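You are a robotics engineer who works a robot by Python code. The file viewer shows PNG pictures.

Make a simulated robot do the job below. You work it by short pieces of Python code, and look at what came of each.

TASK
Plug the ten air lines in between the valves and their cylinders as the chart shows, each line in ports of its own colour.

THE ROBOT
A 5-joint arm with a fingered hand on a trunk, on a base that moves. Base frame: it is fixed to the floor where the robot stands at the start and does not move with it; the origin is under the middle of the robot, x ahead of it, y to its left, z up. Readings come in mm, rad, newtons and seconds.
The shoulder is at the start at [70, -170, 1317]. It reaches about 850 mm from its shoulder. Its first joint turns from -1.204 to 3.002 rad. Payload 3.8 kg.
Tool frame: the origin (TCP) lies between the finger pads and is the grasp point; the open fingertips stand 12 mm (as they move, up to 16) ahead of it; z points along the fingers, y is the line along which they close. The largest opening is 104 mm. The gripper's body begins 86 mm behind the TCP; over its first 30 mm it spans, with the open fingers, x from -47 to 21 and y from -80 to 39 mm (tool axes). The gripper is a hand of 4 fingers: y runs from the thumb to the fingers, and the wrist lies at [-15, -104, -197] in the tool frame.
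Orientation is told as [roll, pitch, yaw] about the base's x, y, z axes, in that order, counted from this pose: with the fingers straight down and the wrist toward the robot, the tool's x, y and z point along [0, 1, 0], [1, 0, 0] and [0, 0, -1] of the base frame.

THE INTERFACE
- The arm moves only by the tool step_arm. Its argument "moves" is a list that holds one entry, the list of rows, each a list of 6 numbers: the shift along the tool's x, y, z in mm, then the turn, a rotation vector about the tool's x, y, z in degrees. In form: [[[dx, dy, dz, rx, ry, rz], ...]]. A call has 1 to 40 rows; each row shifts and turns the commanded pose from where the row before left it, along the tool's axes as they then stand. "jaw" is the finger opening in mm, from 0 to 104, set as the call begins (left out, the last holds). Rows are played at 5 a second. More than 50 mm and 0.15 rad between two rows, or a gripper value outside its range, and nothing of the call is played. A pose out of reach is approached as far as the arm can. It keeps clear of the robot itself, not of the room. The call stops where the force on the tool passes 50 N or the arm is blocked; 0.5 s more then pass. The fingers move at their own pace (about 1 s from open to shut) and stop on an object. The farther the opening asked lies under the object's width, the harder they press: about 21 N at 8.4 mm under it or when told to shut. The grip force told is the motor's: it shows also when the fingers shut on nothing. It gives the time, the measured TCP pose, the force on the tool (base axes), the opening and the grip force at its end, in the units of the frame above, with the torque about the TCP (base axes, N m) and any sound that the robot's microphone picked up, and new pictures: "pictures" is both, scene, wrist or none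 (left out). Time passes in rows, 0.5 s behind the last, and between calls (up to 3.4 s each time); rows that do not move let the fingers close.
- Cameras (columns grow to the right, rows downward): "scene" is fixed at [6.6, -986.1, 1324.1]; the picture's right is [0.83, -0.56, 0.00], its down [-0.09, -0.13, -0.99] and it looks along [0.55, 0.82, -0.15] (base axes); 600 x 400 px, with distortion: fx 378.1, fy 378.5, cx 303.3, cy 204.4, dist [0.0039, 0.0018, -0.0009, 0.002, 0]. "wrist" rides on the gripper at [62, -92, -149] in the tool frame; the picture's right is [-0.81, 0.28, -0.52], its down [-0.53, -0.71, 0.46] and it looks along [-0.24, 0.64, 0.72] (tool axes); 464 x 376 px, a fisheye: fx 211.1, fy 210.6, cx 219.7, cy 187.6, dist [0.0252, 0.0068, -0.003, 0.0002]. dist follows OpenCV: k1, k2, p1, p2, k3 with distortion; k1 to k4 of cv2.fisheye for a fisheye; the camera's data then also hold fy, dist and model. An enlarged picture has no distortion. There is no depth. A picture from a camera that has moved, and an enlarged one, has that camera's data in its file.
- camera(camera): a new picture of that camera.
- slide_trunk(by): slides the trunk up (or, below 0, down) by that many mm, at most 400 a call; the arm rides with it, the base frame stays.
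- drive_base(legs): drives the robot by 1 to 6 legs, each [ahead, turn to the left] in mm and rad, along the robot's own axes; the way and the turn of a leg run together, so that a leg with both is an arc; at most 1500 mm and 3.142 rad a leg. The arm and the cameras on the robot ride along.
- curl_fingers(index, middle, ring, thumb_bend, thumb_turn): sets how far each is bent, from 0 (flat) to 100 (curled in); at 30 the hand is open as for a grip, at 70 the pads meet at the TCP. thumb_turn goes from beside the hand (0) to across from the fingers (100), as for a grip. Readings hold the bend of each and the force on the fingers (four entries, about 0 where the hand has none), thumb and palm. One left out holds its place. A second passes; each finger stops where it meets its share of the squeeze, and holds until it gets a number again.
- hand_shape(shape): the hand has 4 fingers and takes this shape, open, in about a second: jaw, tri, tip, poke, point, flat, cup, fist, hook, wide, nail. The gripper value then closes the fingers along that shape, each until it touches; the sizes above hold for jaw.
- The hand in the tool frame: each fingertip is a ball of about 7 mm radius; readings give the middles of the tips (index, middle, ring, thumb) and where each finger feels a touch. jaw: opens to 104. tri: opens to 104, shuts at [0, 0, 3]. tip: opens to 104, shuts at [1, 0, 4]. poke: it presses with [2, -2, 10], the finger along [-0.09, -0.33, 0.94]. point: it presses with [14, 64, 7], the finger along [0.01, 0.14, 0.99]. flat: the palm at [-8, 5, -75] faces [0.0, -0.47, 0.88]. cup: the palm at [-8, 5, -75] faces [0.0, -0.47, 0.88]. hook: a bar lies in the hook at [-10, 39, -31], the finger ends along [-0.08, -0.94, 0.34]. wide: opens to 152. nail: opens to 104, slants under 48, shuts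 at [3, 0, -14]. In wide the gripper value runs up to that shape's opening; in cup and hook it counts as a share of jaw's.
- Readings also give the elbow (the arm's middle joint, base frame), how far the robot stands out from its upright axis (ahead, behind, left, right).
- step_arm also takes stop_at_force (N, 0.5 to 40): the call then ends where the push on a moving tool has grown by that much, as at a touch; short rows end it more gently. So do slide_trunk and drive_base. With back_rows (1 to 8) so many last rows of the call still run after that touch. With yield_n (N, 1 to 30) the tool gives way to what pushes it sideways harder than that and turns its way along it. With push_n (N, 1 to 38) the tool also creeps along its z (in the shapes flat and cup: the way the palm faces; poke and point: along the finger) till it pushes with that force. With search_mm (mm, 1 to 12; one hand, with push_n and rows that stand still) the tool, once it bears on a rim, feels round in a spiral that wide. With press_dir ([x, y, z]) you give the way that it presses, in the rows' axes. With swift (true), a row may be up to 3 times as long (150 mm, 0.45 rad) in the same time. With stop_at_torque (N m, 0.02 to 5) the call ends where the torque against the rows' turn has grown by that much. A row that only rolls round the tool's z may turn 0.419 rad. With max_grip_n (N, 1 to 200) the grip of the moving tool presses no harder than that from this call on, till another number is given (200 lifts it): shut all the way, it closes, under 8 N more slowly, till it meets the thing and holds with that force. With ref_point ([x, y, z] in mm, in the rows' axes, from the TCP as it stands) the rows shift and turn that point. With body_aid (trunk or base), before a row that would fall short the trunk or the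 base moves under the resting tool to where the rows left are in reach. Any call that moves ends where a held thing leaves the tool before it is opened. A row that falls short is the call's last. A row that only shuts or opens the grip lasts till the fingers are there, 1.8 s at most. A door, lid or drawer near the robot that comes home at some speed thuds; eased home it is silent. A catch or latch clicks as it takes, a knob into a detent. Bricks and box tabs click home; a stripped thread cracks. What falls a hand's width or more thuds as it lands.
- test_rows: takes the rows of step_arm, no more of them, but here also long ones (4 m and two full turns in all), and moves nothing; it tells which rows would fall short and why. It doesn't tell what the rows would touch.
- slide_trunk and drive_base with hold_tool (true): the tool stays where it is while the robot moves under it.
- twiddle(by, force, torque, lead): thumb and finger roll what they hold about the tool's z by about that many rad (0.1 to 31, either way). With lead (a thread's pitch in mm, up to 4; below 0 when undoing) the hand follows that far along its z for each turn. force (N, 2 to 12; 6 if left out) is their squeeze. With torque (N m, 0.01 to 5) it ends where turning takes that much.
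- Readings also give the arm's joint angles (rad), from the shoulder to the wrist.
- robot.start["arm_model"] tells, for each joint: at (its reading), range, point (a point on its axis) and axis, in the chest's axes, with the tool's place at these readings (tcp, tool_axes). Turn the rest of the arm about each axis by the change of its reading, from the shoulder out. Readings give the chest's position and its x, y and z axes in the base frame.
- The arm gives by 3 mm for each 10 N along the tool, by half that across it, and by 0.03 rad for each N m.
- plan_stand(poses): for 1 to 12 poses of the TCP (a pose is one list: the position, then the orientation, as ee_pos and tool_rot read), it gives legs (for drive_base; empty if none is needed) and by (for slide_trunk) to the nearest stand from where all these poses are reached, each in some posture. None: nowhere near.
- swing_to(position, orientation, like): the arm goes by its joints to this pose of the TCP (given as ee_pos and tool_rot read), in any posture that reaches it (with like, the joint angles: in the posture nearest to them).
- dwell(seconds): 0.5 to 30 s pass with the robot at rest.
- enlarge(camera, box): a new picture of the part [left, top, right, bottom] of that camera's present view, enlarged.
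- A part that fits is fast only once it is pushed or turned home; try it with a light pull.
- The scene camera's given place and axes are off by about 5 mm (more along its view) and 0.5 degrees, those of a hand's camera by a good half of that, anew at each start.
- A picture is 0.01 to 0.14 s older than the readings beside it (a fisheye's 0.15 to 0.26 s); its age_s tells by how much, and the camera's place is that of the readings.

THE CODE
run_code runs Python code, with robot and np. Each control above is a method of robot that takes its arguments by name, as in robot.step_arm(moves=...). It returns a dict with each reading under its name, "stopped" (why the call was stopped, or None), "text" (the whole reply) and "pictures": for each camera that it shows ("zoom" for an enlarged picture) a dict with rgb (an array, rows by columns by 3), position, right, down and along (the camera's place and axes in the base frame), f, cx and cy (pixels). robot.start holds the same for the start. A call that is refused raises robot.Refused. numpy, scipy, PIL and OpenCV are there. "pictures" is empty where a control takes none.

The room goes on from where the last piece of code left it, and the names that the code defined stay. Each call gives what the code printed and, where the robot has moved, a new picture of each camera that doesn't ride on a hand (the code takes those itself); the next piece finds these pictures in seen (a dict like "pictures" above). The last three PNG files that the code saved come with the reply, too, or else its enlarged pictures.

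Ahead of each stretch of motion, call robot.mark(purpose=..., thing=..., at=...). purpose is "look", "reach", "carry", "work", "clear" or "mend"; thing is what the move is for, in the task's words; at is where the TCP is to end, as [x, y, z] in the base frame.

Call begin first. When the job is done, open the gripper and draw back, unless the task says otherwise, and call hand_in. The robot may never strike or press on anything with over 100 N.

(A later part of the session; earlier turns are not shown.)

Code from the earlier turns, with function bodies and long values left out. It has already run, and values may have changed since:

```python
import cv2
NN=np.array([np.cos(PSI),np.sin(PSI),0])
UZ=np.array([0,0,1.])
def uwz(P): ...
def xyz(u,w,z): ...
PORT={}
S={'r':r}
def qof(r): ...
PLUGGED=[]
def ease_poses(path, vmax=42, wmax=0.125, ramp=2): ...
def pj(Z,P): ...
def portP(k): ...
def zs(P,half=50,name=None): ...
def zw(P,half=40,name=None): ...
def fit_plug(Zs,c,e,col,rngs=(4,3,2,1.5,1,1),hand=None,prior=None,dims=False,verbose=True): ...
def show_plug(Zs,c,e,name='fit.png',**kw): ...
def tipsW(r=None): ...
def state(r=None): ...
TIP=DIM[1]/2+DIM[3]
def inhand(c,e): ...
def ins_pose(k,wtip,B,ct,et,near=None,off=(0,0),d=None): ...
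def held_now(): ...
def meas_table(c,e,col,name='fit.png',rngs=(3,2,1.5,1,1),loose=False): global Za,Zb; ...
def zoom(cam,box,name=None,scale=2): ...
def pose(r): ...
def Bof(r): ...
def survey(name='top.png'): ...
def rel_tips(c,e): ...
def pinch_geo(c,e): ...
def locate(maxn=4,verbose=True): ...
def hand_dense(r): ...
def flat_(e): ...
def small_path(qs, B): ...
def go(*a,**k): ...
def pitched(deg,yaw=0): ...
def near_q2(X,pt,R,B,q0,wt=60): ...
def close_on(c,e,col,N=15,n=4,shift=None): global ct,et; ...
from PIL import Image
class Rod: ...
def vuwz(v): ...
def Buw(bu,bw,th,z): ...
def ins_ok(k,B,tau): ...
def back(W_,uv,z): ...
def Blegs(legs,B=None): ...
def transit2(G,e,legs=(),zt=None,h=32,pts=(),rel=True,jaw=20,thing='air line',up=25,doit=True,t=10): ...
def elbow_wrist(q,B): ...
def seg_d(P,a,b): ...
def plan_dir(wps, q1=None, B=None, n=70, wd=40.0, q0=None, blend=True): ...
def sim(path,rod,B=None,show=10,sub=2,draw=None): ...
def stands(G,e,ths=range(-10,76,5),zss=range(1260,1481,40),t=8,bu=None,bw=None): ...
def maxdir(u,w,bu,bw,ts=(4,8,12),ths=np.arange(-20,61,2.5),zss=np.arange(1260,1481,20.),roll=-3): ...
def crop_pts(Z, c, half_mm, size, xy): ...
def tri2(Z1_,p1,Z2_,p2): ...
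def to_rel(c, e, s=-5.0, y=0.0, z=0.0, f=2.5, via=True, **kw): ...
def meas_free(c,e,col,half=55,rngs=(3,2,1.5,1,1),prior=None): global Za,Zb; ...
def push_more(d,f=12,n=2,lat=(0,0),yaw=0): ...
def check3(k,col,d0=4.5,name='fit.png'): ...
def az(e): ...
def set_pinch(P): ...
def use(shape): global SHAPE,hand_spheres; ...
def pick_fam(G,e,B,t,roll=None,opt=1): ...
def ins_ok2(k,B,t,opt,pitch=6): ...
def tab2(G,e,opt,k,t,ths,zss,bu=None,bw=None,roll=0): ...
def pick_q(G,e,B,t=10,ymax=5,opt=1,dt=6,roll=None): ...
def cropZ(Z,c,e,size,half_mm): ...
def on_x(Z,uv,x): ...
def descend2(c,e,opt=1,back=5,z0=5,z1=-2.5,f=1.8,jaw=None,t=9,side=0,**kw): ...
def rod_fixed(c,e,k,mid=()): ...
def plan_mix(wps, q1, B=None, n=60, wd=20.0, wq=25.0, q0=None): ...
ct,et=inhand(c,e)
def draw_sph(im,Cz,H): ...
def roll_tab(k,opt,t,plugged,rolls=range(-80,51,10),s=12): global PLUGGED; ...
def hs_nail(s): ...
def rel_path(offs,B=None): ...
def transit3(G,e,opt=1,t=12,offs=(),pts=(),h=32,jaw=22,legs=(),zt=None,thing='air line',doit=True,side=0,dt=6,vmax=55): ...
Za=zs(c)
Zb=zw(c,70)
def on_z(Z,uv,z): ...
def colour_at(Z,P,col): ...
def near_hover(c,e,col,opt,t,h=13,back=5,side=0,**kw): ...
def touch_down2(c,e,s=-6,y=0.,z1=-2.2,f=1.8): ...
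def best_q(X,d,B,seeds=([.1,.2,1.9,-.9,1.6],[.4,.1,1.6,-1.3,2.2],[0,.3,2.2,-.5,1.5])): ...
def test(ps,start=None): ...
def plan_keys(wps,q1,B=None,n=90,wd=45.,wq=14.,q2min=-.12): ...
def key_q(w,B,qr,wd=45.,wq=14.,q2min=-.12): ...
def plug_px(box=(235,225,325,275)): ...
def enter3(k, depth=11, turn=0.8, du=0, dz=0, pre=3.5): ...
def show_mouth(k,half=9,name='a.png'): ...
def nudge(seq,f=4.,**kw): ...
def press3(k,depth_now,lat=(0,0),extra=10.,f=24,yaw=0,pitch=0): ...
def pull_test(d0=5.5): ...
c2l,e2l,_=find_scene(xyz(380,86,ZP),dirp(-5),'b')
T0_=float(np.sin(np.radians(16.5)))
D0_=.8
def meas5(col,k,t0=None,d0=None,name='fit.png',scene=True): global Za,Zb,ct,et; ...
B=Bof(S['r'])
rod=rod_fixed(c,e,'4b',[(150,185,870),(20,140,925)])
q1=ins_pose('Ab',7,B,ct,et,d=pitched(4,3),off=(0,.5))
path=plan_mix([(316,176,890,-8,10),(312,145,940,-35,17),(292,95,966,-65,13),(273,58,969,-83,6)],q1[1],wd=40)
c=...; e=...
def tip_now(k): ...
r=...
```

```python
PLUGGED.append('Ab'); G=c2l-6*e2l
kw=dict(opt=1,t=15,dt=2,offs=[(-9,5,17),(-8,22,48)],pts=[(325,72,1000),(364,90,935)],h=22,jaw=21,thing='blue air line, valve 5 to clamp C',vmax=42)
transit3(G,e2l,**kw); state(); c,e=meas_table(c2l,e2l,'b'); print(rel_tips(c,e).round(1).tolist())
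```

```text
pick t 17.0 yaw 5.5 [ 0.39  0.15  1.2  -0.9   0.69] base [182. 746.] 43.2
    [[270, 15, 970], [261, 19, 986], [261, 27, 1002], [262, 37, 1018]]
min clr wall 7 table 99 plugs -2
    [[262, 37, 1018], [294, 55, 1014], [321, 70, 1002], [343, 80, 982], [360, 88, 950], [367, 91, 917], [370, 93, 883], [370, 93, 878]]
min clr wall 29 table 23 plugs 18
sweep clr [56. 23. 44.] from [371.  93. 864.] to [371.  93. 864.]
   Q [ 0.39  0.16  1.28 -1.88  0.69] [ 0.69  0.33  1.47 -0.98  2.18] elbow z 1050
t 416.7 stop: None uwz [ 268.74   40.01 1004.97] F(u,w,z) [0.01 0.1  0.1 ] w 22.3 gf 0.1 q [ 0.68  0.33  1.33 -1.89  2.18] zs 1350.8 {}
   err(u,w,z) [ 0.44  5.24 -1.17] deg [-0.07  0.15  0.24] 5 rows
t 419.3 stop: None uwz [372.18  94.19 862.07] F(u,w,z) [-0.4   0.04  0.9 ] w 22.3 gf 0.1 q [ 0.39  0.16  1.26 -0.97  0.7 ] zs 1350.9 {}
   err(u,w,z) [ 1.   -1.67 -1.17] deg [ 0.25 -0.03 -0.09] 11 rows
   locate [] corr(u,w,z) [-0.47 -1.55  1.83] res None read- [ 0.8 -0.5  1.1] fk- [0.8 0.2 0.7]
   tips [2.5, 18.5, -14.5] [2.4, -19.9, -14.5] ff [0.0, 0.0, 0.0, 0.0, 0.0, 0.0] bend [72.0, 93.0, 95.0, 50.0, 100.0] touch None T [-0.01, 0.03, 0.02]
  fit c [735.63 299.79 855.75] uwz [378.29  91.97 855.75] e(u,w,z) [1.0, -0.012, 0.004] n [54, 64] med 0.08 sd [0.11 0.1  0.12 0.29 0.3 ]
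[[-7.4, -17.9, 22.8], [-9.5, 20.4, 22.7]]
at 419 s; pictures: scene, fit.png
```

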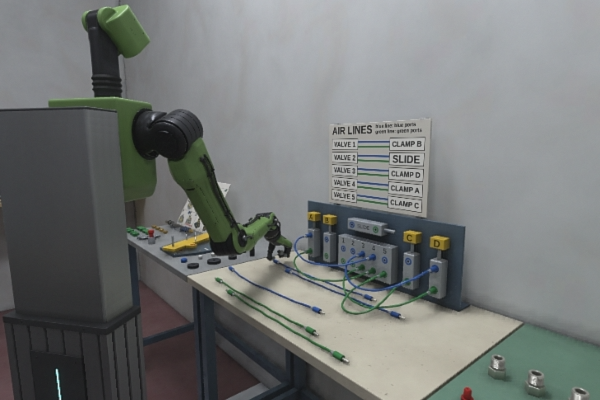

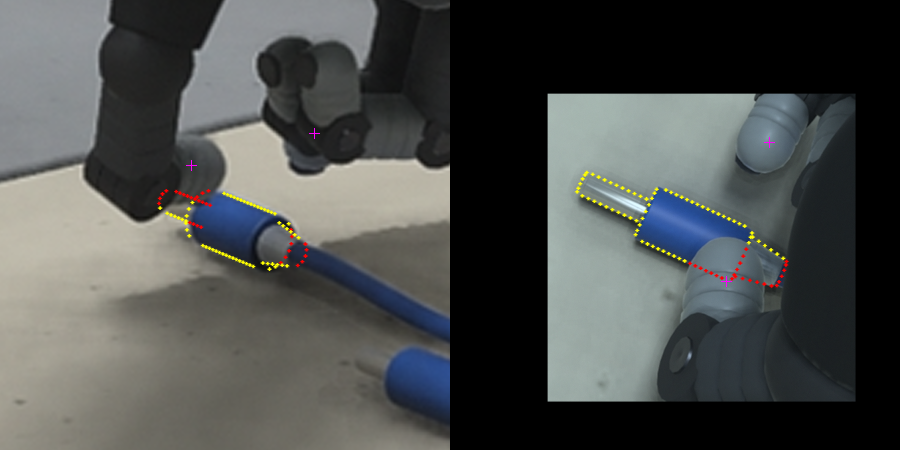

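```python
def touch_down2(c,e,s=-6,y=0.,z1=-2.2,f=1.8):
    B=Bof(S['r']); R=pose(S['r'])[1]; m=np.array(S['r']['fingertips'])[[0,3]].mean(0); a=np.cross(UZ,flat_(e)); X0=tipsW().mean(0); X=c+e*s+a*y; q=qof(S['r']); qs=[]; h=(X0-X)[2]; d=X-X0; d[2]=0
    zz=[z for z in np.arange(h-4,5,-4.5)]+list(np.arange(4,z1-.01,-.9))
    for i,z in enumerate(zz): q=near_q2(X0+d*min(1,(i+1)/2)+UZ*(z-h),m,R,B,q); qs.append(q)
    r=go(small_path(qs,B),stop_at_force=f); state(); locate(); T=rel_tips(c,e); print('   tips',T.round(1).tolist()); return T
T=touch_down2(c,e,s=-8,y=0,z1=-3.5)
if T[:,2].mean()<3.2 and abs(T[:,1].mean())<3.5: c,e=close_on(c,e,'b',N=16)
```

```text
t 421.9 stop: stopped in row 11: the force on the tool changed by as much as was asked; the commanded pose now lies on the row's line, as far along as the tool got uwz [371.47  93.16 841.23] F(u,w,z) [ 0.44 -0.55 -0.2 ] w 22.3 gf 0.1 q [ 0.4   0.15  1.18 -0.89  0.7 ] zs 1350.8 {}
   err(u,w,z) [-0.81  1.73  3.28] deg [ 0.02 -0.07 -0.17] 13 rows
   tips [2.5, 18.5, -14.5] [2.4, -19.9, -14.5] ff [0.0, 0.0, 0.1, 0.0, 0.2, 0.0] bend [72.0, 93.0, 95.0, 50.0, 100.0] touch None T [-0.01, -0.01, -0.01]
   locate [] corr(u,w,z) [-0.49 -0.75  1.62] res None read- [-0.2 -1.   1.1] fk- [1.  0.6 0.6]
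   tips [[-8.3, -18.2, 1.7], [-10.4, 20.1, 1.7]]
t 423.6 stop: None uwz [371.27  93.04 840.95] F(u,w,z) [-0.53  0.66  0.4 ] w 9.3 gf 15.9 q [ 0.4   0.15  1.18 -0.89  0.7 ] zs 1350.8 {}
   err(u,w,z) [ 0.29  0.64 -1.9 ] deg [ 0.01 -0.01  0.  ] 4 rows
   tips [3.5, 10.8, -13.9] [3.2, -13.2, -16.5] ff [13.2, 0.1, 0.0, 0.0, 13.3, 0.0] bend [74.0, 99.0, 100.0, 50.0, 100.0] touch [[3.8, 6.3, -15.1], None, None, [3.0, -7.5, -15.4]] T [-0.02, -0.01, -0.03]
   locate [] corr(u,w,z) [-0.4  -0.77  1.71] res None read- [-0.2 -1.   0.9] fk- [1.  0.7 0.8]
  fit c [735.51 299.96 855.55] uwz [378.47  92.06 855.55] e(u,w,z) [0.999, 0.045, 0.002] n [28, 61] med 0.07 sd [0.14 0.11 0.12 0.36 0.34]
   s,y,d [-8.9  1.8  2.6] et [ 0.96 -0.01  0.3 ] [[-8.4, -10.2, 1.4], [-9.4, 13.8, 3.8]]
at 424 s; pictures: scene, fit.png
```

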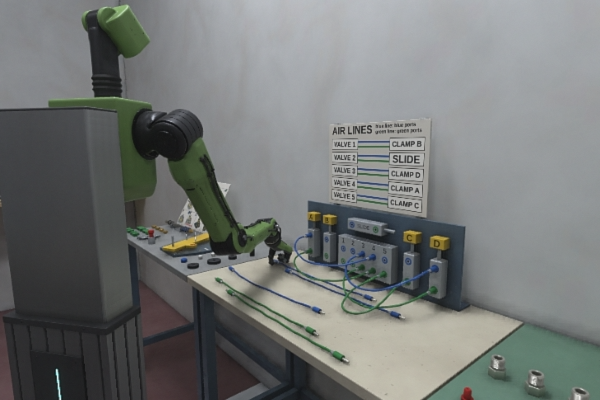

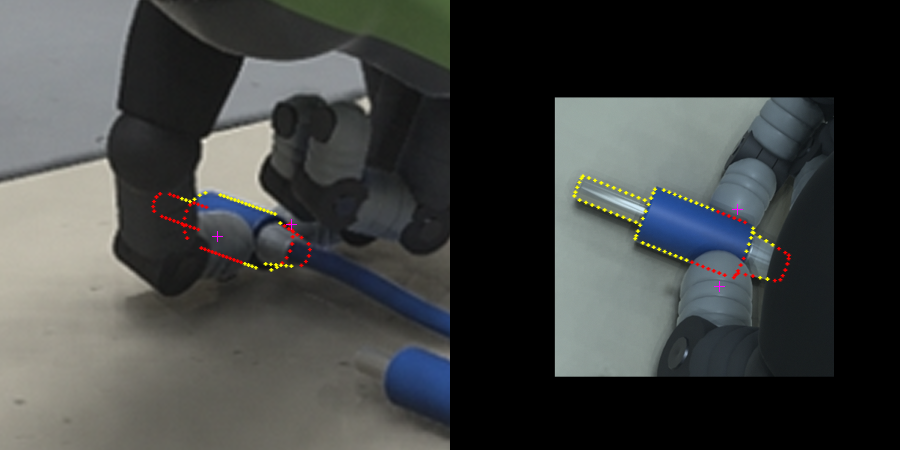

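```python
def fit_inhand(col,t0,d0=.9):
    global ct,et,T0_,D0_
    T0_,D0_=t0,d0; c,e=held_now(); Zb=zw(c+8*e,36); Ch,rh=hand_dense(S['r'])
    def pr(c,e): s,y,d=pinch_geo(c,e); return np.array([(inhand(c,e)[1][2]-t0)/.004,(d-d0)/.25,(y-.3)/1.])
    c,e=fit_plug([Zb],c,e,col,hand=(Ch,rh*.95),rngs=(4,3,2,1.5,1,1),prior=pr,verbose=False); ct,et=inhand(c,e); print('   in hand',ct,et,np.round(pinch_geo(c,e),1)); return c,e
c,e=fit_inhand('b',float(-pose(S['r'])[1][2,0]*-1))
B=Bof(S['r']); rod2=Rod([uwz(c),(200,94,852),(0,95,852),(-106,92,856)],EI=3.5e6)
for _ in range(3): rod2.step(uwz(c),vuwz(e))
q1=ins_pose('Cb',7,B,ct,et,d=pitched(5,-4),off=(0,.5)); print(np.degrees(q1[0]),q1[1])
wps=[(388,110,895,3,14),(420,220,970,12,27),(425,300,1100,18,44),(405,295,1230,10,60),(370,215,1295,-35,66),(270,120,1300,-100,64),(110,100,1235,-130,54),(-60,105,1110,-130,38),(-160,80,1005,-110,19)]
for q2m in (-.12,-.04,.04):
    path=plan_keys(wps,q1[1],q2min=q2m); t_=test(ease_poses(path,vmax=60,wmax=.3)); print(q2m,t_[:120])
    if t_.startswith('every'): break
ro=sim(path,rod2,show=15)
```

```text
in hand [ 11.59  -0.78 -11.99] [ 0.95 -0.01  0.3 ] [-8.8  0.5  0.6]
-13.710087017661861 [ 0.08  0.95  1.22 -1.55  2.19]
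-0.12 every row is in reach
fingertips at the last pose, as now bent (base frame): [[843.0, -258.0, 973.0], [816.0, -236.0, 10
   [378, 93, 858] az,el 2 0 M(y,z) [-3, 6] far ([-102, 92, 856], -178) q [0.4, 0.16, 1.18, -0.89, 0.7] elbow z 1052
   [393, 153, 908] az,el 4 15 M(y,z) [4, 5] far ([-77, 92, 856], -176) q [0.12, 0.11, 1.58, -0.69, 0.82] elbow z 1018
   [419, 220, 965] az,el 8 25 M(y,z) [3, 7] far ([-24, 101, 856], -163) q [-0.03, -0.01, 1.84, -0.66, 0.8] elbow z 1009
   [425, 253, 1067] az,el 5 27 M(y,z) [4, 17] far ([27, 120, 857], -157) q [0.03, -0.09, 2.18, -1.13, 0.81] elbow z 1013
   [411, 288, 1115] az,el 0 23 M(y,z) [12, 23] far ([49, 135, 859], -148) q [0.18, -0.12, 2.37, -1.66, 0.85] elbow z 1023
   [421, 277, 1211] az,el -1 29 M(y,z) [9, 27] far ([117, 174, 864], -152) q [0.45, -0.12, 2.42, -1.92, 0.96] elbow z 1060
   [400, 230, 1282] az,el -22 43 M(y,z) [13, 23] far ([174, 202, 867], -158) q [0.59, 0.0, 2.42, -1.93, 1.37] elbow z 1085
   [334, 165, 1303] az,el -58 54 M(y,z) [10, 15] far ([179, 203, 866], -162) q [0.55, 0.25, 2.41, -1.8, 1.92] elbow z 1086
   [267, 119, 1299] az,el -88 60 M(y,z) [4, 13] far ([181, 201, 865], -178) q [0.39, 0.54, 2.37, -1.56, 2.4] elbow z 1092
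   [184, 99, 1263] az,el -108 51 M(y,z) [-5, 14] far ([181, 203, 863], -169) q [0.31, 0.74, 2.36, -1.74, 2.75] elbow z 1120
   [110, 99, 1235] az,el -116 48 M(y,z) [-2, -8] far ([172, 211, 864], -101) q [0.21, 0.89, 2.34, -1.91, 2.92] elbow z 1148
   [54, 99, 1183] az,el -104 46 M(y,z) [29, 1] far ([159, 205, 856], -16) q [0.02, 1.02, 2.27, -1.92, 2.92] elbow z 1174
   [-22, 101, 1124] az,el -96 40 M(y,z) [23, 10] far ([160, 205, 856], -17) q [-0.18, 1.12, 2.13, -1.93, 2.92] elbow z 1198
   [-88, 91, 1088] az,el -101 35 M(y,z) [15, 16] far ([162, 205, 856], -18) q [-0.2, 1.11, 1.91, -1.92, 2.89] elbow z 1195
   [-149, 81, 1016] az,el -109 21 M(y,z) [10, 19] far ([164, 205, 856], -19) q [-0.05, 0.98, 1.54, -1.87, 2.65] elbow z 1159
   [-178, 37, 969] az,el -93 5 M(y,z) [-22, 21] far ([166, 205, 856], -13) q [0.08, 0.95, 1.22, -1.55, 2.19] elbow z 1154
   max M [30. 27.] hose-arm 121
[[409, 95, 858], [442, 219, 958], [440, 286, 1110], [446, 258, 1267], [316, 129, 1332], [161, 80, 1280], [48, 78, 1205], [-81, 69, 1115], [-180, 21, 982]]
min clr wall 22 table 2 plugs 36 tip w min 7 z min 858
at 424 s; pictures: scene, 1363_zoom.png
```

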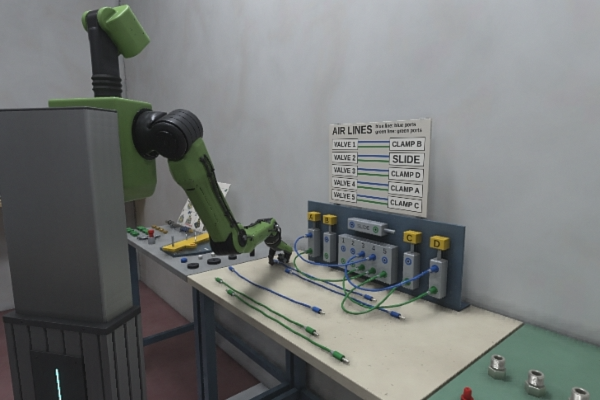

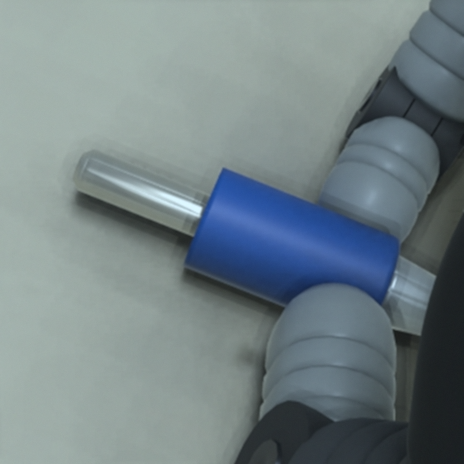

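```python
wps=[(388,110,895,3,14),(420,220,970,12,27),(425,300,1100,18,44),(410,298,1230,10,60),(375,220,1300,-35,66),(270,125,1325,-100,68),(130,105,1318,-130,62),(-10,105,1235,-135,50),(-110,100,1110,-125,35),(-165,75,1000,-106,17)]
path=plan_keys(wps,q1[1],q2min=-.12); print(test(ease_poses(path,vmax=60,wmax=.3))[:100]); ro=sim(path,rod2,show=15); print(len(ease_poses(path,vmax=40,wmax=.13,ramp=3)))
```

```text
every row is in reach
fingertips at the last pose, as now bent (base frame): [[843.0, -258.0, 973.0]
   [378, 93, 858] az,el 2 0 M(y,z) [-3, 6] far ([-102, 92, 856], -178) q [0.4, 0.16, 1.18, -0.89, 0.7] elbow z 1052
   [394, 157, 909] az,el 4 16 M(y,z) [4, 4] far ([-75, 92, 856], -175) q [0.11, 0.11, 1.59, -0.68, 0.82] elbow z 1017
   [421, 220, 977] az,el 8 25 M(y,z) [3, 7] far ([-19, 102, 856], -163) q [-0.03, -0.02, 1.87, -0.66, 0.8] elbow z 1010
   [422, 260, 1074] az,el 4 27 M(y,z) [5, 18] far ([30, 121, 857], -155) q [0.05, -0.1, 2.22, -1.22, 0.81] elbow z 1014
   [412, 287, 1129] az,el 0 23 M(y,z) [12, 24] far ([56, 139, 860], -149) q [0.22, -0.12, 2.38, -1.72, 0.86] elbow z 1027
   [423, 273, 1228] az,el -1 30 M(y,z) [8, 27] far ([133, 183, 864], -153) q [0.49, -0.12, 2.42, -1.93, 0.98] elbow z 1066
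   [390, 217, 1298] az,el -31 46 M(y,z) [14, 21] far ([192, 209, 867], -160) q [0.62, 0.04, 2.42, -1.93, 1.5] elbow z 1091
   [319, 152, 1316] az,el -65 58 M(y,z) [9, 12] far ([193, 208, 867], -172) q [0.53, 0.32, 2.41, -1.71, 2.03] elbow z 1086
   [246, 117, 1324] az,el -93 63 M(y,z) [7, 10] far ([192, 206, 867], 167) q [0.41, 0.63, 2.4, -1.58, 2.47] elbow z 1110
   [151, 105, 1317] az,el -115 56 M(y,z) [2, 9] far ([190, 207, 868], 174) q [0.36, 0.88, 2.42, -1.83, 2.81] elbow z 1157
   [79, 97, 1294] az,el -101 59 M(y,z) [16, 9] far ([176, 205, 864], 13) q [0.17, 1.14, 2.38, -1.9, 2.89] elbow z 1214
   [8, 85, 1236] az,el -81 51 M(y,z) [1, 18] far ([175, 206, 860], 7) q [-0.13, 1.34, 2.25, -1.93, 2.92] elbow z 1268
   [-43, 82, 1175] az,el -85 43 M(y,z) [-4, 21] far ([174, 207, 856], 2) q [-0.24, 1.3, 2.11, -1.93, 2.92] elbow z 1256
   [-110, 92, 1105] az,el -96 37 M(y,z) [-7, 21] far ([175, 208, 856], -4) q [-0.29, 1.2, 1.91, -1.93, 2.92] elbow z 1224
   [-156, 83, 1022] az,el -105 22 M(y,z) [2, 21] far ([177, 208, 856], -5) q [-0.11, 1.01, 1.57, -1.85, 2.67] elbow z 1168
   [-178, 37, 969] az,el -93 5 M(y,z) [-28, 21] far ([178, 208, 856], -7) q [0.08, 0.95, 1.22, -1.55, 2.19] elbow z 1154
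   max M [28. 27.] hose-arm 120
[[409, 95, 858], [444, 222, 967], [439, 288, 1116], [439, 244, 1288], [299, 123, 1349], [130, 90, 1343], [11, 66, 1260], [-99, 66, 1135], [-179, 22, 982]]
min clr wall 22 table 2 plugs 36 tip w min 7 z min 858
45
at 424 s; pictures: scene
```

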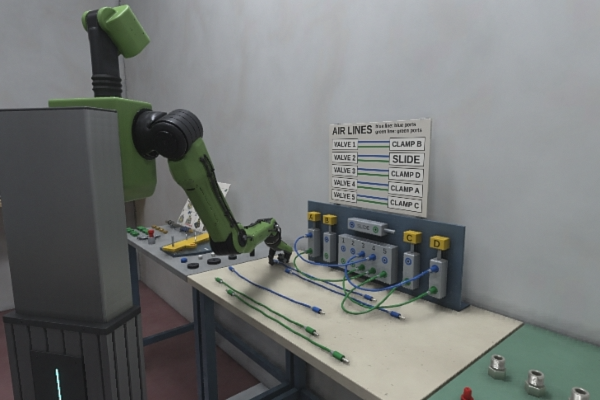

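```python
robot.mark(purpose='carry',thing='blue air line, plug for clamp C',at=[float(x) for x in portP('Cb')-NN*18])
r=go(ease_poses(path[:37],vmax=32,wmax=.11,ramp=3),max_grip_n=19); state()
Z=zoom('scene',[230,200,450,346]); Image.fromarray(Z['rgb']).resize((1100,730),Image.LANCZOS).save('sc.png')
```

```text
t 428.9 stop: None uwz [ 398.62  214.94 1280.47] F(u,w,z) [-0.16  0.42 -0.1 ] w 8.3 gf 19.5 q [ 0.62  0.04  2.41 -1.93  1.5 ] zs 1350.8 {}
   err(u,w,z) [ 2.56 -1.74 -1.67] deg [-0.29  0.09 -0.01] 24 rows
   tips [4.0, 9.9, -14.3] [3.2, -13.2, -16.5] ff [15.4, 0.1, 0.0, 0.1, 15.2, 0.0] bend [75.0, 100.0, 100.0, 50.0, 100.0] touch [[3.1, 7.0, -13.9], None, None, [3.2, -9.0, -15.1]] T [0.05, 0.02, 0.01]
at 430 s; pictures: scene, sc.png
```

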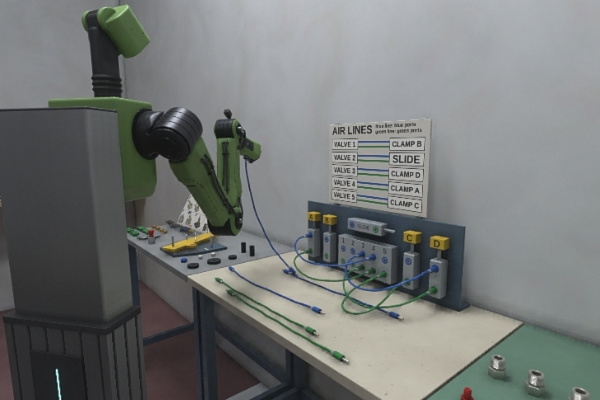

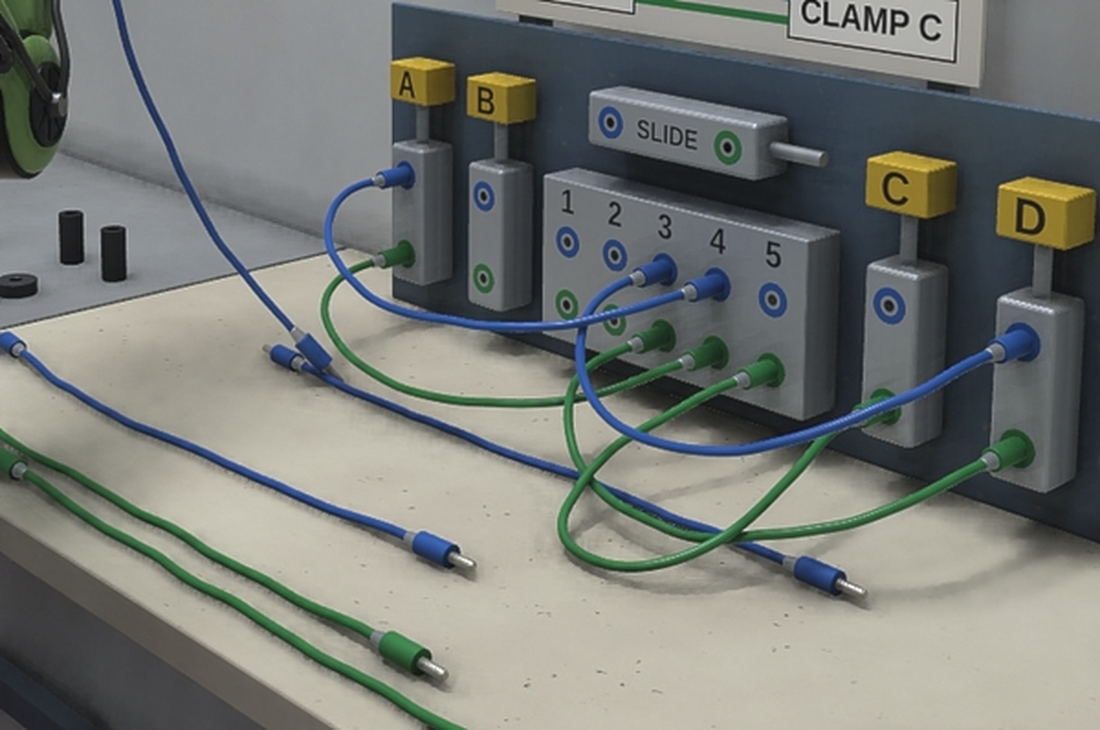

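```python
import inspect
Zs=survey()
sc=robot.camera(camera='scene')['pictures']['scene']
Z=zoom('scene',[120,130,560,400]); Image.fromarray(Z['rgb']).save('a.png')
print(len(path), q1, wps)
print(np.round(uwz(held_now()[0])), np.round(vuwz(held_now()[1]),2), qof(S['r']))
print(rod2.far())
for i in range(36,90,6):
    p,R=path[i]; print(i,np.round(uwz(p+R@ct)),np.round(vuwz(R@et),2))
```

```text
90 (-0.23928615919312943, array([ 0.08,  0.95,  1.22, -1.55,  2.19]), array([ 844.41, -251.34,  953.43]), array([[ 0.92,  0.01,  0.39],
       [ 0.1 , -0.97, -0.21],
       [ 0.37,  0.24, -0.9 ]])) [(388, 110, 895, 3, 14), (420, 220, 970, 12, 27), (425, 300, 1100, 18, 44), (410, 298, 1230, 10, 60), (375, 220, 1300, -35, 66), (270, 125, 1325, -100, 68), (130, 105, 1318, -130, 62), (-10, 105, 1235, -135, 50), (-110, 100, 1110, -125, 35), (-165, 75, 1000, -106, 17)]
[ 392.  215. 1296.] [ 0.59 -0.35  0.73] [ 0.62  0.04  2.41 -1.93  1.5 ]
([-102, 92, 856], -178)
36 [ 390.  217. 1298.] [ 0.59 -0.35  0.73]
42 [ 319.  152. 1316.] [ 0.21 -0.47  0.86]
48 [ 246.  117. 1324.] [-0.03 -0.45  0.89]
54 [ 151.  105. 1317.] [-0.23 -0.49  0.84]
60 [  79.   97. 1294.] [-0.11 -0.5   0.86]
66 [   8.   85. 1236.] [ 0.09 -0.62  0.78]
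72 [ -43.   82. 1175.] [ 0.05 -0.72  0.69]
78 [-110.   92. 1105.] [-0.09 -0.79  0.6 ]
84 [-156.   83. 1022.] [-0.25 -0.89  0.39]
at 430 s; pictures: top.png, a.png
```

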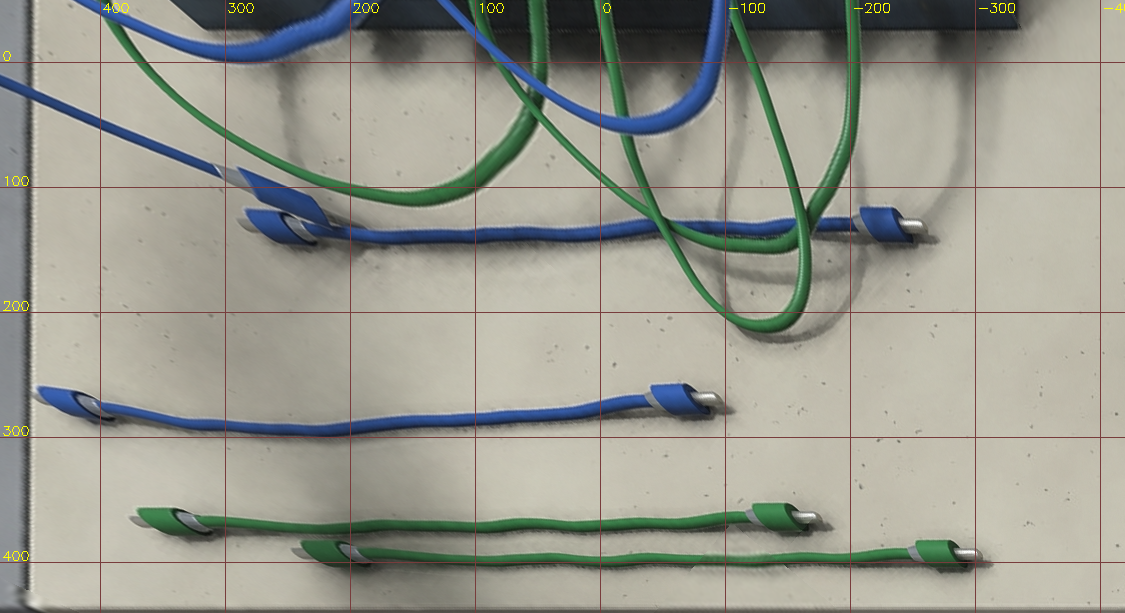

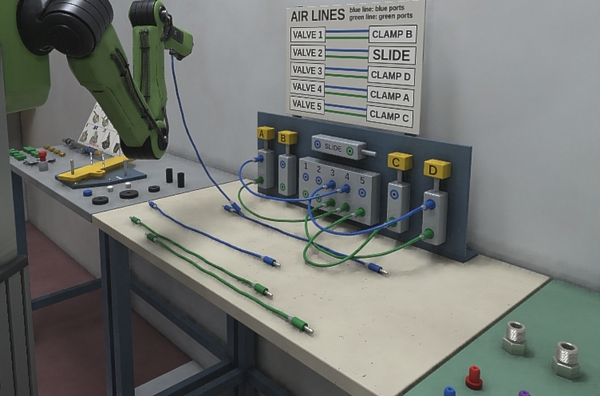

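```python
Z=zs(xyz(215,130,865),60); Image.fromarray(Z['rgb']).save('a.png')
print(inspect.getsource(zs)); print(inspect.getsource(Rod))
print(np.round(rod2.x))
```

```text
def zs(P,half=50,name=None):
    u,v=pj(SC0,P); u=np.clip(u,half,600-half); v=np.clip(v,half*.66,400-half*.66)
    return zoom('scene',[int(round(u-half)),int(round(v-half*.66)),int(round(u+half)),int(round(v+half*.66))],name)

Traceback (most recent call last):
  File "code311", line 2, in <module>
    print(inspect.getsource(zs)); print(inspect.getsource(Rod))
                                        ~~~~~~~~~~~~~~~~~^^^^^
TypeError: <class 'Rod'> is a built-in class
at 430 s; pictures: a.png
```

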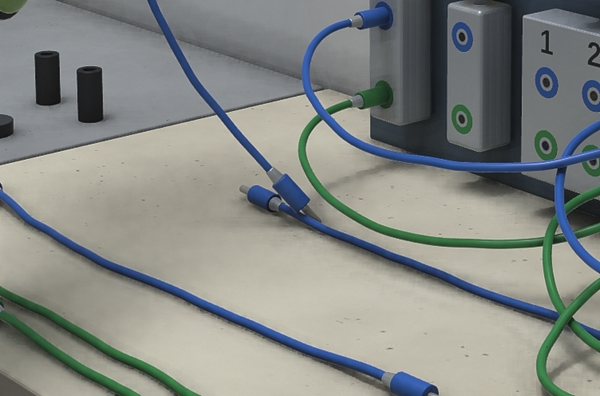

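```python
print([m for m in dir(Rod) if not m.startswith('__')])
print(np.round(rod2.x).tolist())
B=Bof(S['r']); print([np.round(uwz(j)) for j in elbow_wrist(qof(S['r']),B)])
```

```text
['far', 'step']
[[378.0, 93.0, 858.0], [354.0, 92.0, 858.0], [336.0, 92.0, 857.0], [318.0, 91.0, 857.0], [300.0, 91.0, 856.0], [282.0, 91.0, 855.0], [264.0, 91.0, 854.0], [246.0, 91.0, 853.0], [228.0, 92.0, 853.0], [210.0, 92.0, 852.0], [192.0, 93.0, 852.0], [174.0, 93.0, 852.0], [156.0, 93.0, 852.0], [138.0, 94.0, 852.0], [120.0, 94.0, 852.0], [102.0, 94.0, 852.0], [84.0, 94.0, 852.0], [66.0, 94.0, 852.0], [48.0, 94.0, 852.0], [30.0, 94.0, 852.0], [12.0, 94.0, 852.0], [-6.0, 94.0, 852.0], [-24.0, 94.0, 853.0], [-42.0, 93.0, 853.0], [-60.0, 93.0, 854.0], [-78.0, 93.0, 855.0], [-102.0, 92.0, 856.0], [-115.0, 92.0, 857.0]]
[array([ 145.,  632., 1348.]), array([  90.,  591., 1348.]), array([ 211.,  404., 1091.]), array([ 254.,  361., 1369.]), array([ 282.,  320., 1345.])]
at 430 s; pictures: none, as the robot has not moved
```

```python
def arc(k1,k2):
    u1,z1=PORT[k1]; u2,z2=PORT[k2]; D=abs(u1-u2); wa=np.sqrt(max(481**2-D**2,0))*.42+13
    ro=Rod([(u1,13,z1),(u1,60,z1),((u1+u2)/2,wa,(z1+z2)/2-10),(u2,60,z2),(u2,13,z2)],EI=3.5e6,fixed_far=True); ro.x[-3:]=[(u2,37,z2),(u2,13,z2),(u2,0,z2)]
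    for _ in range(12): ro.step(np.array([u1,13.,z1]),np.array([0,-1.,0]))
    return ro.x.copy()
ARCS={n:arc(*n) for n in [('4b','Ab'),('4g','Ag'),('3b','Db'),('3g','Dg'),('5g','Cg')]}
for n,x in ARCS.items(): print(n,np.round(x[::3]).astype(int).tolist())
c_,e_=held_now()
rod3=Rod([uwz(c_),uwz(c_-e_*40),(335,215,1150),(290,175,1000),(240,142,900),(215,130,872)],EI=3.5e6)
for _ in range(3): rod3.step(uwz(c_),vuwz(e_),it=14)
print(np.round(rod3.x[::3]).astype(int).tolist(),np.round(rod3.x[-1]))
Z=zoom('scene',[200,130,480,330]); im=Z['rgb'].copy()
for x in list(ARCS.values())+[rod3.x]:
    for p in x: uv=pj(Z,xyz(*p)); cv2.circle(im,(int(uv[0]),int(uv[1])),1,(255,0,0),-1)
Image.fromarray(cv2.resize(im,None,fx=2,fy=2,interpolation=cv2.INTER_CUBIC)).save('a.png')
```

```text
('4b', 'Ab') [[-46, 13, 954], [-38, 72, 951], [-5, 113, 944], [42, 139, 938], [95, 150, 936], [149, 147, 940], [200, 132, 949], [242, 101, 961], [268, 55, 970], [270, 0, 971]]
('4g', 'Ag') [[-46, 13, 906], [-38, 72, 904], [-5, 113, 895], [41, 139, 886], [94, 150, 881], [148, 148, 882], [199, 132, 888], [242, 101, 898], [268, 55, 906], [270, 0, 906]]
('3b', 'Db') [[0, 13, 954], [-5, 73, 951], [-28, 120, 941], [-68, 155, 931], [-119, 171, 927], [-172, 168, 932], [-219, 145, 944], [-253, 105, 959], [-269, 55, 970], [-270, 0, 971]]
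('3g', 'Dg') [[0, 13, 906], [-4, 73, 903], [-27, 120, 892], [-66, 155, 879], [-117, 172, 872], [-170, 168, 874], [-218, 145, 883], [-252, 105, 896], [-269, 55, 906], [-270, 0, 906]]
('5g', 'Cg') [[-92, 13, 906], [-88, 73, 903], [-77, 124, 888], [-82, 173, 869], [-118, 208, 853], [-169, 200, 857], [-194, 157, 875], [-191, 107, 894], [-181, 55, 905], [-180, 0, 906]]
[[392, 215, 1296], [359, 233, 1249], [337, 237, 1200], [320, 234, 1149], [305, 226, 1097], [291, 215, 1047], [275, 200, 997], [258, 182, 949], [239, 162, 902], [218, 140, 856]] [218. 140. 856.]
at 430 s; pictures: a.png
```

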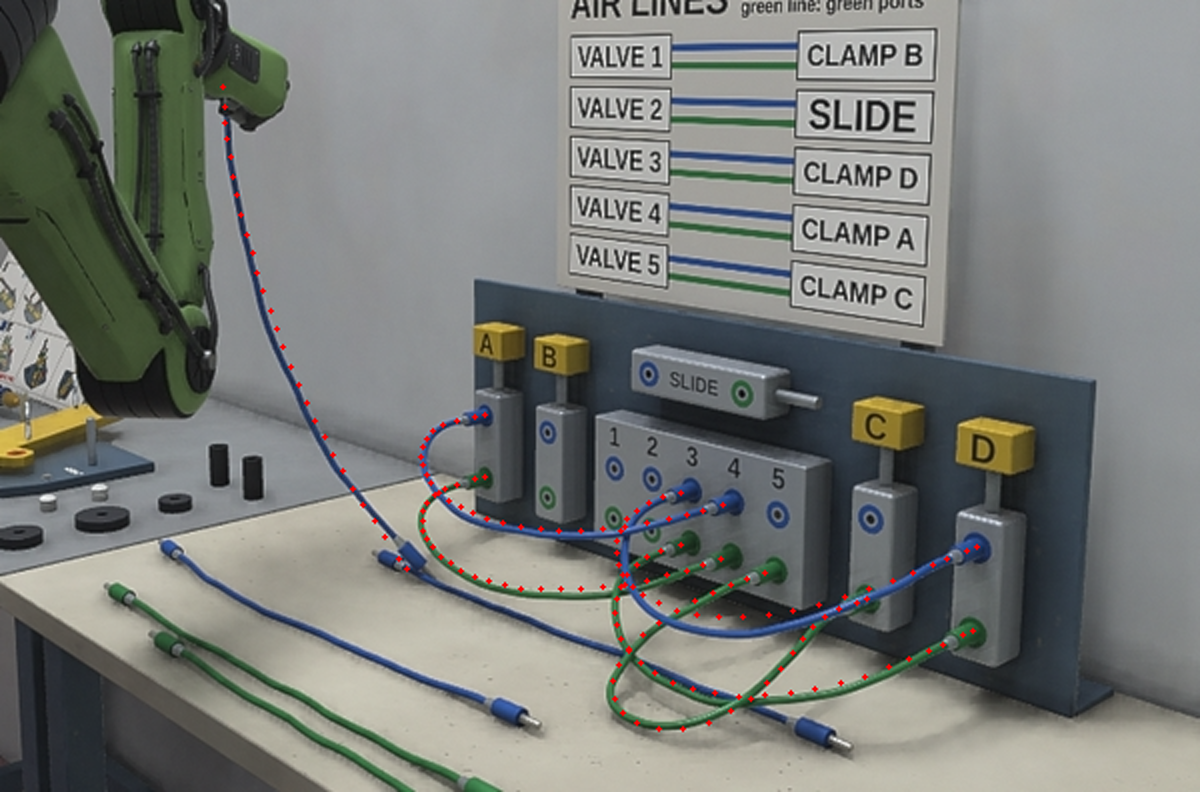

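```python
q1v=q1[1] if isinstance(q1,tuple) else q1
def arc_clear(shapes):
    out=[]
    for n,x in ARCS.items():
        d=[]
        for s in shapes:
            xs=np.concatenate([s[:-1]+(s[1:]-s[:-1])*f for f in (0,.33,.67)]); xa=np.concatenate([x[:-1]+(x[1:]-x[:-1])*f for f in (0,.33,.67)])
            d.append(np.linalg.norm(xs[:,None]-xa[None],axis=2).min())
        out.append(f'{n[0]}{n[1]}:{min(d):.0f}@{int(np.argmin(d))}')
    print('   arcs',' '.join(out))
for W in ([(365,200,1345,-45,55),(290,160,1362,-85,52),(190,150,1345,-105,48),(70,150,1295,-120,45),(-40,140,1205,-125,40),(-120,120,1100,-120,30),(-168,75,1000,-104,15)],):
    pth=plan_keys(W,q1v); ro=sim(pth,rod3,show=15); arc_clear(sim.shapes); print(np.round(ro.x[::3]).astype(int).tolist())
```

```text
[392, 215, 1296] az,el -30 46 M(y,z) [17, 24] far ([223, 146, 867], -132) q [0.62, 0.04, 2.41, -1.93, 1.5] elbow z 1090
   [370, 196, 1345] az,el -41 53 M(y,z) [11, 27] far ([324, 236, 875], 138) q [0.71, 0.12, 2.42, -1.93, 1.67] elbow z 1112
   [326, 166, 1355] az,el -65 56 M(y,z) [17, 22] far ([303, 218, 883], 114) q [0.71, 0.26, 2.42, -1.93, 1.96] elbow z 1118
   [274, 140, 1364] az,el -89 56 M(y,z) [22, 17] far ([273, 196, 892], 90) q [0.69, 0.42, 2.42, -1.93, 2.23] elbow z 1129
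   [223, 122, 1351] az,el -102 55 M(y,z) [24, 15] far ([235, 179, 880], 77) q [0.62, 0.59, 2.42, -1.93, 2.45] elbow z 1134
   [165, 110, 1335] az,el -110 56 M(y,z) [14, 10] far ([204, 170, 869], -58) q [0.49, 0.78, 2.42, -1.93, 2.64] elbow z 1150
   [105, 106, 1314] az,el -109 58 M(y,z) [13, 5] far ([198, 171, 866], -17) q [0.3, 1.03, 2.42, -1.93, 2.83] elbow z 1189
   [74, 109, 1289] az,el -95 59 M(y,z) [11, 9] far ([195, 171, 864], -10) q [0.1, 1.2, 2.42, -1.93, 2.92] elbow z 1229
   [47, 107, 1246] az,el -81 53 M(y,z) [6, 14] far ([194, 171, 860], -10) q [-0.08, 1.29, 2.37, -1.93, 2.92] elbow z 1253
   [7, 99, 1203] az,el -76 45 M(y,z) [-3, 20] far ([194, 171, 858], -9) q [-0.24, 1.36, 2.27, -1.93, 2.92] elbow z 1271
   [-31, 96, 1170] az,el -77 40 M(y,z) [-12, 23] far ([194, 171, 857], -9) q [-0.34, 1.37, 2.18, -1.93, 2.92] elbow z 1273
   [-69, 101, 1132] az,el -81 36 M(y,z) [-18, 23] far ([194, 172, 856], -12) q [-0.4, 1.33, 2.08, -1.93, 2.92] elbow z 1262
   [-116, 110, 1095] az,el -87 33 M(y,z) [-27, 20] far ([194, 172, 856], -13) q [-0.43, 1.27, 1.96, -1.93, 2.92] elbow z 1244
   [-158, 101, 1052] az,el -99 27 M(y,z) [-29, 19] far ([193, 173, 856], -11) q [-0.28, 1.13, 1.73, -1.89, 2.78] elbow z 1200
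   [-168, 74, 999] az,el -103 14 M(y,z) [-17, 21] far ([193, 173, 856], -13) q [-0.04, 0.98, 1.44, -1.79, 2.49] elbow z 1159
   [-176, 38, 967] az,el -93 5 M(y,z) [-34, 20] far ([193, 173, 856], -10) q [0.08, 0.95, 1.22, -1.55, 2.19] elbow z 1152
   max M [34. 28.] hose-arm 124
[[410, 204, 1318], [343, 157, 1378], [237, 111, 1382], [127, 92, 1350], [67, 93, 1302], [5, 77, 1218], [-65, 77, 1150], [-156, 77, 1076], [-178, 16, 976]]
min clr wall 21 table 106 plugs 46 tip w min 8 z min 969
   arcs 4bAb:31@40 4gAg:31@41 3bDb:2@86 3gDg:22@89 5gCg:23@89
[[-176, 38, 967], [-167, 96, 957], [-142, 138, 934], [-104, 166, 907], [-59, 183, 883], [-9, 191, 865], [45, 193, 855], [98, 189, 852], [152, 181, 853], [206, 171, 857]]
at 430 s; pictures: none, as the robot has not moved
```

```python
for W in ([(378,205,1335,-38,52),(325,168,1332,-68,54),(235,140,1305,-105,54),(130,135,1265,-120,50),(20,135,1205,-120,45),(-90,125,1115,-115,33),(-165,80,1005,-104,15)],
          [(385,215,1328,-35,50),(335,180,1315,-62,52),(245,155,1280,-100,52),(130,150,1235,-120,48),(20,150,1180,-120,42),(-90,135,1100,-115,30),(-165,80,1005,-104,15)]):
    pth=plan_keys(W,q1v); ro=sim(pth,rod3,show=12); arc_clear(sim.shapes); print(np.round(ro.x[::3]).astype(int).tolist())
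```

```text
[392, 215, 1296] az,el -30 46 M(y,z) [17, 24] far ([223, 146, 867], -132) q [0.62, 0.04, 2.41, -1.93, 1.5] elbow z 1090
   [367, 194, 1335] az,el -43 53 M(y,z) [12, 23] far ([297, 217, 869], -132) q [0.69, 0.13, 2.42, -1.93, 1.69] elbow z 1107
   [311, 158, 1329] az,el -71 53 M(y,z) [10, 11] far ([294, 219, 869], -65) q [0.65, 0.31, 2.42, -1.93, 2.04] elbow z 1108
   [255, 134, 1310] az,el -92 51 M(y,z) [11, 3] far ([291, 220, 867], -42) q [0.56, 0.47, 2.42, -1.93, 2.35] elbow z 1108
   [197, 120, 1290] az,el -110 48 M(y,z) [17, -2] far ([288, 219, 865], -22) q [0.45, 0.64, 2.42, -1.93, 2.65] elbow z 1117
   [141, 115, 1266] az,el -119 48 M(y,z) [24, 1] far ([286, 217, 862], -3) q [0.3, 0.82, 2.42, -1.93, 2.89] elbow z 1137
   [84, 115, 1239] az,el -100 52 M(y,z) [10, 15] far ([286, 216, 861], 3) q [0.07, 1.08, 2.41, -1.93, 2.91] elbow z 1189
   [39, 117, 1209] az,el -77 47 M(y,z) [-18, 25] far ([285, 216, 861], 3) q [-0.2, 1.3, 2.37, -1.93, 2.92] elbow z 1254
   [7, 122, 1162] az,el -75 40 M(y,z) [-25, 27] far ([282, 217, 859], -1) q [-0.33, 1.32, 2.31, -1.93, 2.92] elbow z 1258
   [-44, 120, 1122] az,el -78 34 M(y,z) [-36, 24] far ([264, 219, 858], -2) q [-0.43, 1.31, 2.18, -1.93, 2.92] elbow z 1257
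   [-102, 109, 1102] az,el -84 32 M(y,z) [-39, 18] far ([222, 221, 857], 0) q [-0.44, 1.29, 2.0, -1.93, 2.91] elbow z 1251
   [-150, 94, 1055] az,el -98 26 M(y,z) [-32, 17] far ([206, 222, 856], 0) q [-0.24, 1.12, 1.73, -1.89, 2.73] elbow z 1197
   [-169, 75, 997] az,el -103 13 M(y,z) [-28, 20] far ([205, 222, 856], -2) q [-0.03, 0.98, 1.43, -1.79, 2.45] elbow z 1158
   [-176, 38, 967] az,el -93 5 M(y,z) [-42, 19] far ([198, 222, 856], 6) q [0.08, 0.95, 1.22, -1.55, 2.19] elbow z 1152
   max M [42. 27.] hose-arm 120
[[410, 204, 1318], [343, 156, 1358], [246, 112, 1331], [146, 97, 1296], [67, 97, 1255], [19, 99, 1189], [-65, 91, 1128], [-154, 66, 1068], [-178, 16, 975]]
min clr wall 21 table 106 plugs 46 tip w min 8 z min 969
   arcs 4bAb:58@46 4gAg:33@0 3bDb:3@86 3gDg:24@89 5gCg:27@89
[[-176, 38, 967], [-166, 96, 957], [-137, 136, 935], [-98, 163, 910], [-52, 181, 887], [-2, 194, 870], [50, 203, 858], [103, 211, 853], [157, 217, 854], [211, 223, 857]]
   [392, 215, 1296] az,el -30 46 M(y,z) [17, 24] far ([223, 146, 867], -132) q [0.62, 0.04, 2.41, -1.93, 1.5] elbow z 1090
   [370, 197, 1324] az,el -42 51 M(y,z) [8, 18] far ([275, 203, 868], -116) q [0.67, 0.12, 2.42, -1.93, 1.67] elbow z 1102
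   [315, 162, 1306] az,el -69 50 M(y,z) [4, 9] far ([273, 206, 867], -91) q [0.6, 0.29, 2.42, -1.93, 2.02] elbow z 1097
   [262, 140, 1282] az,el -89 47 M(y,z) [5, 2] far ([271, 207, 865], -79) q [0.51, 0.45, 2.42, -1.93, 2.33] elbow z 1095
   [205, 127, 1259] az,el -107 45 M(y,z) [10, -6] far ([269, 207, 864], -62) q [0.4, 0.6, 2.42, -1.93, 2.65] elbow z 1102
   [149, 122, 1236] az,el -117 44 M(y,z) [21, -8] far ([264, 205, 860], -34) q [0.26, 0.77, 2.42, -1.93, 2.9] elbow z 1120
   [92, 124, 1210] az,el -102 49 M(y,z) [20, 8] far ([263, 200, 857], -12) q [0.04, 1.01, 2.42, -1.93, 2.92] elbow z 1168
   [42, 131, 1185] az,el -78 45 M(y,z) [-4, 23] far ([264, 200, 857], -9) q [-0.24, 1.27, 2.4, -1.93, 2.92] elbow z 1242
   [15, 138, 1147] az,el -74 38 M(y,z) [-14, 27] far ([264, 200, 856], -11) q [-0.37, 1.3, 2.35, -1.93, 2.92] elbow z 1253
   [-37, 133, 1109] az,el -78 33 M(y,z) [-31, 27] far ([263, 201, 856], -10) q [-0.46, 1.29, 2.22, -1.93, 2.92] elbow z 1252
   [-98, 121, 1089] az,el -83 31 M(y,z) [-41, 20] far ([233, 205, 857], -6) q [-0.48, 1.28, 2.03, -1.93, 2.91] elbow z 1247
   [-149, 98, 1050] az,el -97 25 M(y,z) [-35, 17] far ([212, 207, 856], -3) q [-0.26, 1.12, 1.74, -1.89, 2.73] elbow z 1196
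   [-169, 74, 997] az,el -103 12 M(y,z) [-32, 19] far ([211, 207, 856], -3) q [-0.03, 0.98, 1.42, -1.79, 2.45] elbow z 1158
   [-176, 38, 967] az,el -93 5 M(y,z) [-43, 19] far ([202, 207, 856], 3) q [0.08, 0.95, 1.22, -1.55, 2.19] elbow z 1152
   max M [43. 28.] hose-arm 110
[[410, 204, 1318], [347, 158, 1338], [253, 117, 1301], [155, 103, 1264], [72, 106, 1226], [26, 115, 1172], [-59, 103, 1114], [-153, 71, 1063], [-178, 16, 975]]
min clr wall 21 table 106 plugs 46 tip w min 8 z min 969
   arcs 4bAb:66@0 4gAg:33@0 3bDb:2@86 3gDg:22@89 5gCg:26@89
[[-176, 38, 967], [-166, 96, 957], [-136, 135, 934], [-96, 161, 909], [-50, 177, 887], [0, 188, 869], [52, 196, 858], [106, 201, 853], [160, 205, 854], [215, 208, 857]]
at 430 s; pictures: none, as the robot has not moved
```

```python
W=[(378,205,1335,-38,52),(325,168,1332,-68,54),(235,140,1305,-105,54),(130,135,1265,-120,50),(20,135,1205,-120,45),(-90,125,1115,-115,33),(-165,80,1005,-104,15)]
path=plan_keys(W,q1v); ps=ease_poses(path,vmax=32,wmax=.11,ramp=3); print(len(ps),test(ps))
if len(ps)<=40:
    robot.mark(purpose='carry',thing='blue air line, plug to Clamp C',at=[float(x) for x in path[-1][0]])
    r=go(ps); state(); locate(); c,e=meas5('b','Cb')
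```

```text
34 every row is in reach
fingertips at the last pose, as now bent (base frame): [[842.0, -257.0, 971.0], [813.0, -237.0, 1004.0], [795.0, -235.0, 1003.0], [840.0, -234.0, 967.0]]
t 436.9 stop: None uwz [-178.95   46.55  951.08] F(u,w,z) [1.41 0.05 0.5 ] w 7.9 gf 18.9 q [ 0.07  0.94  1.22 -1.55  2.19] zs 1350.8 {}
   err(u,w,z) [ 1.22  1.85 -0.76] deg [0.29 0.12 0.07] 34 rows
   tips [4.0, 9.9, -14.3] [3.7, -12.1, -15.6] ff [14.5, 0.1, 0.1, 0.0, 14.9, 0.0] bend [75.0, 100.0, 100.0, 50.0, 100.0] touch [[3.8, 5.8, -14.7], None, None, [4.3, -6.2, -15.6]] T [-0.01, 0.03, -0.04]
   locate ['5b', 'Cb'] corr(u,w,z) [-2.11 -0.64 -0.01] res 0.05 read- [0.7 2.2 1.8] fk- [2.3 3.  1.6]
   et [0.95 0.12 0.3 ] e [-0.19 -0.97  0.11] off-axis 12.8 s,y,d [-9.  -0.4  0.8] TIP [-3.78  8.89 -1.16]
at 437 s; pictures: scene, fit.png
```

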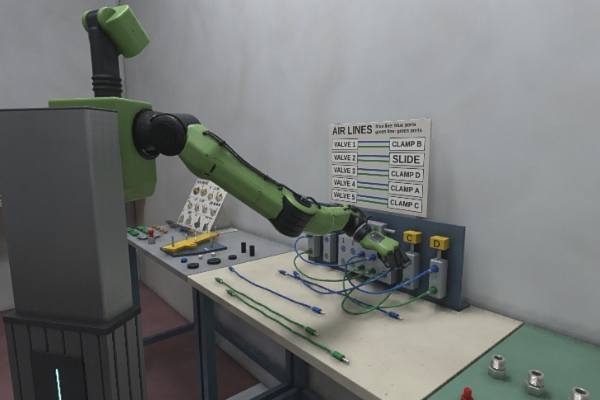

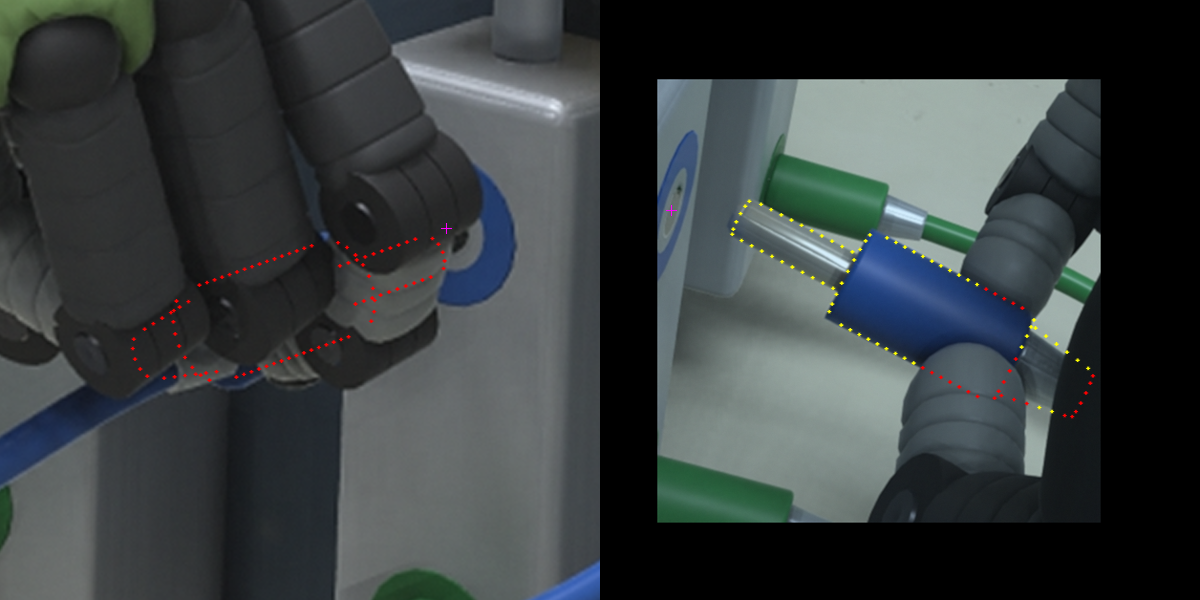

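```python
ps=enter3('Cb',turn=.9)
robot.mark(purpose='work',thing='blue plug into Clamp C',at=[float(x) for x in ps[-1][0]])
r=go(ps,stop_at_force=4.5); state(); locate(); print(tip_now('Cb')); _=show_mouth('Cb')
```

```text
end q [ 0.11  0.96  1.17 -1.46  1.98] clr [ 14. 110.  47.] (27, 7, 3) hand tilt 17.5
t 438.6 stop: stopped in row 6: the force on the tool changed by as much as was asked; the commanded pose now lies on the row's line, as far along as the tool got uwz [-176.54   36.95  953.58] F(u,w,z) [-0.64  3.29  0.  ] w 7.9 gf 19.0 q [ 0.11  0.94  1.19 -1.53  2.15] zs 1350.8 {}
   err(u,w,z) [ 8.53  9.18 -3.17] deg [ 3.37 -5.13 -7.7 ] 8 rows
   tips [3.1, 10.0, -13.9] [2.3, -12.3, -15.5] ff [15.3, 0.1, 0.0, 0.0, 14.8, 0.0] bend [75.0, 100.0, 100.0, 50.0, 100.0] touch [[2.8, 8.1, -12.9], None, None, [2.9, -7.3, -15.3]] T [0.03, -0.08, -0.05]
   locate ['Sg', '5b'] corr(u,w,z) [-1.14 -0.26 -0.3 ] res 0.04 read- [0.9 1.1 1.4] fk- [ 0.9 -0.   1.8]
(array([ 0.19, -0.66,  0.69]), array([-0.17, -0.98,  0.1 ]))
at 439 s; pictures: scene, a.png
```

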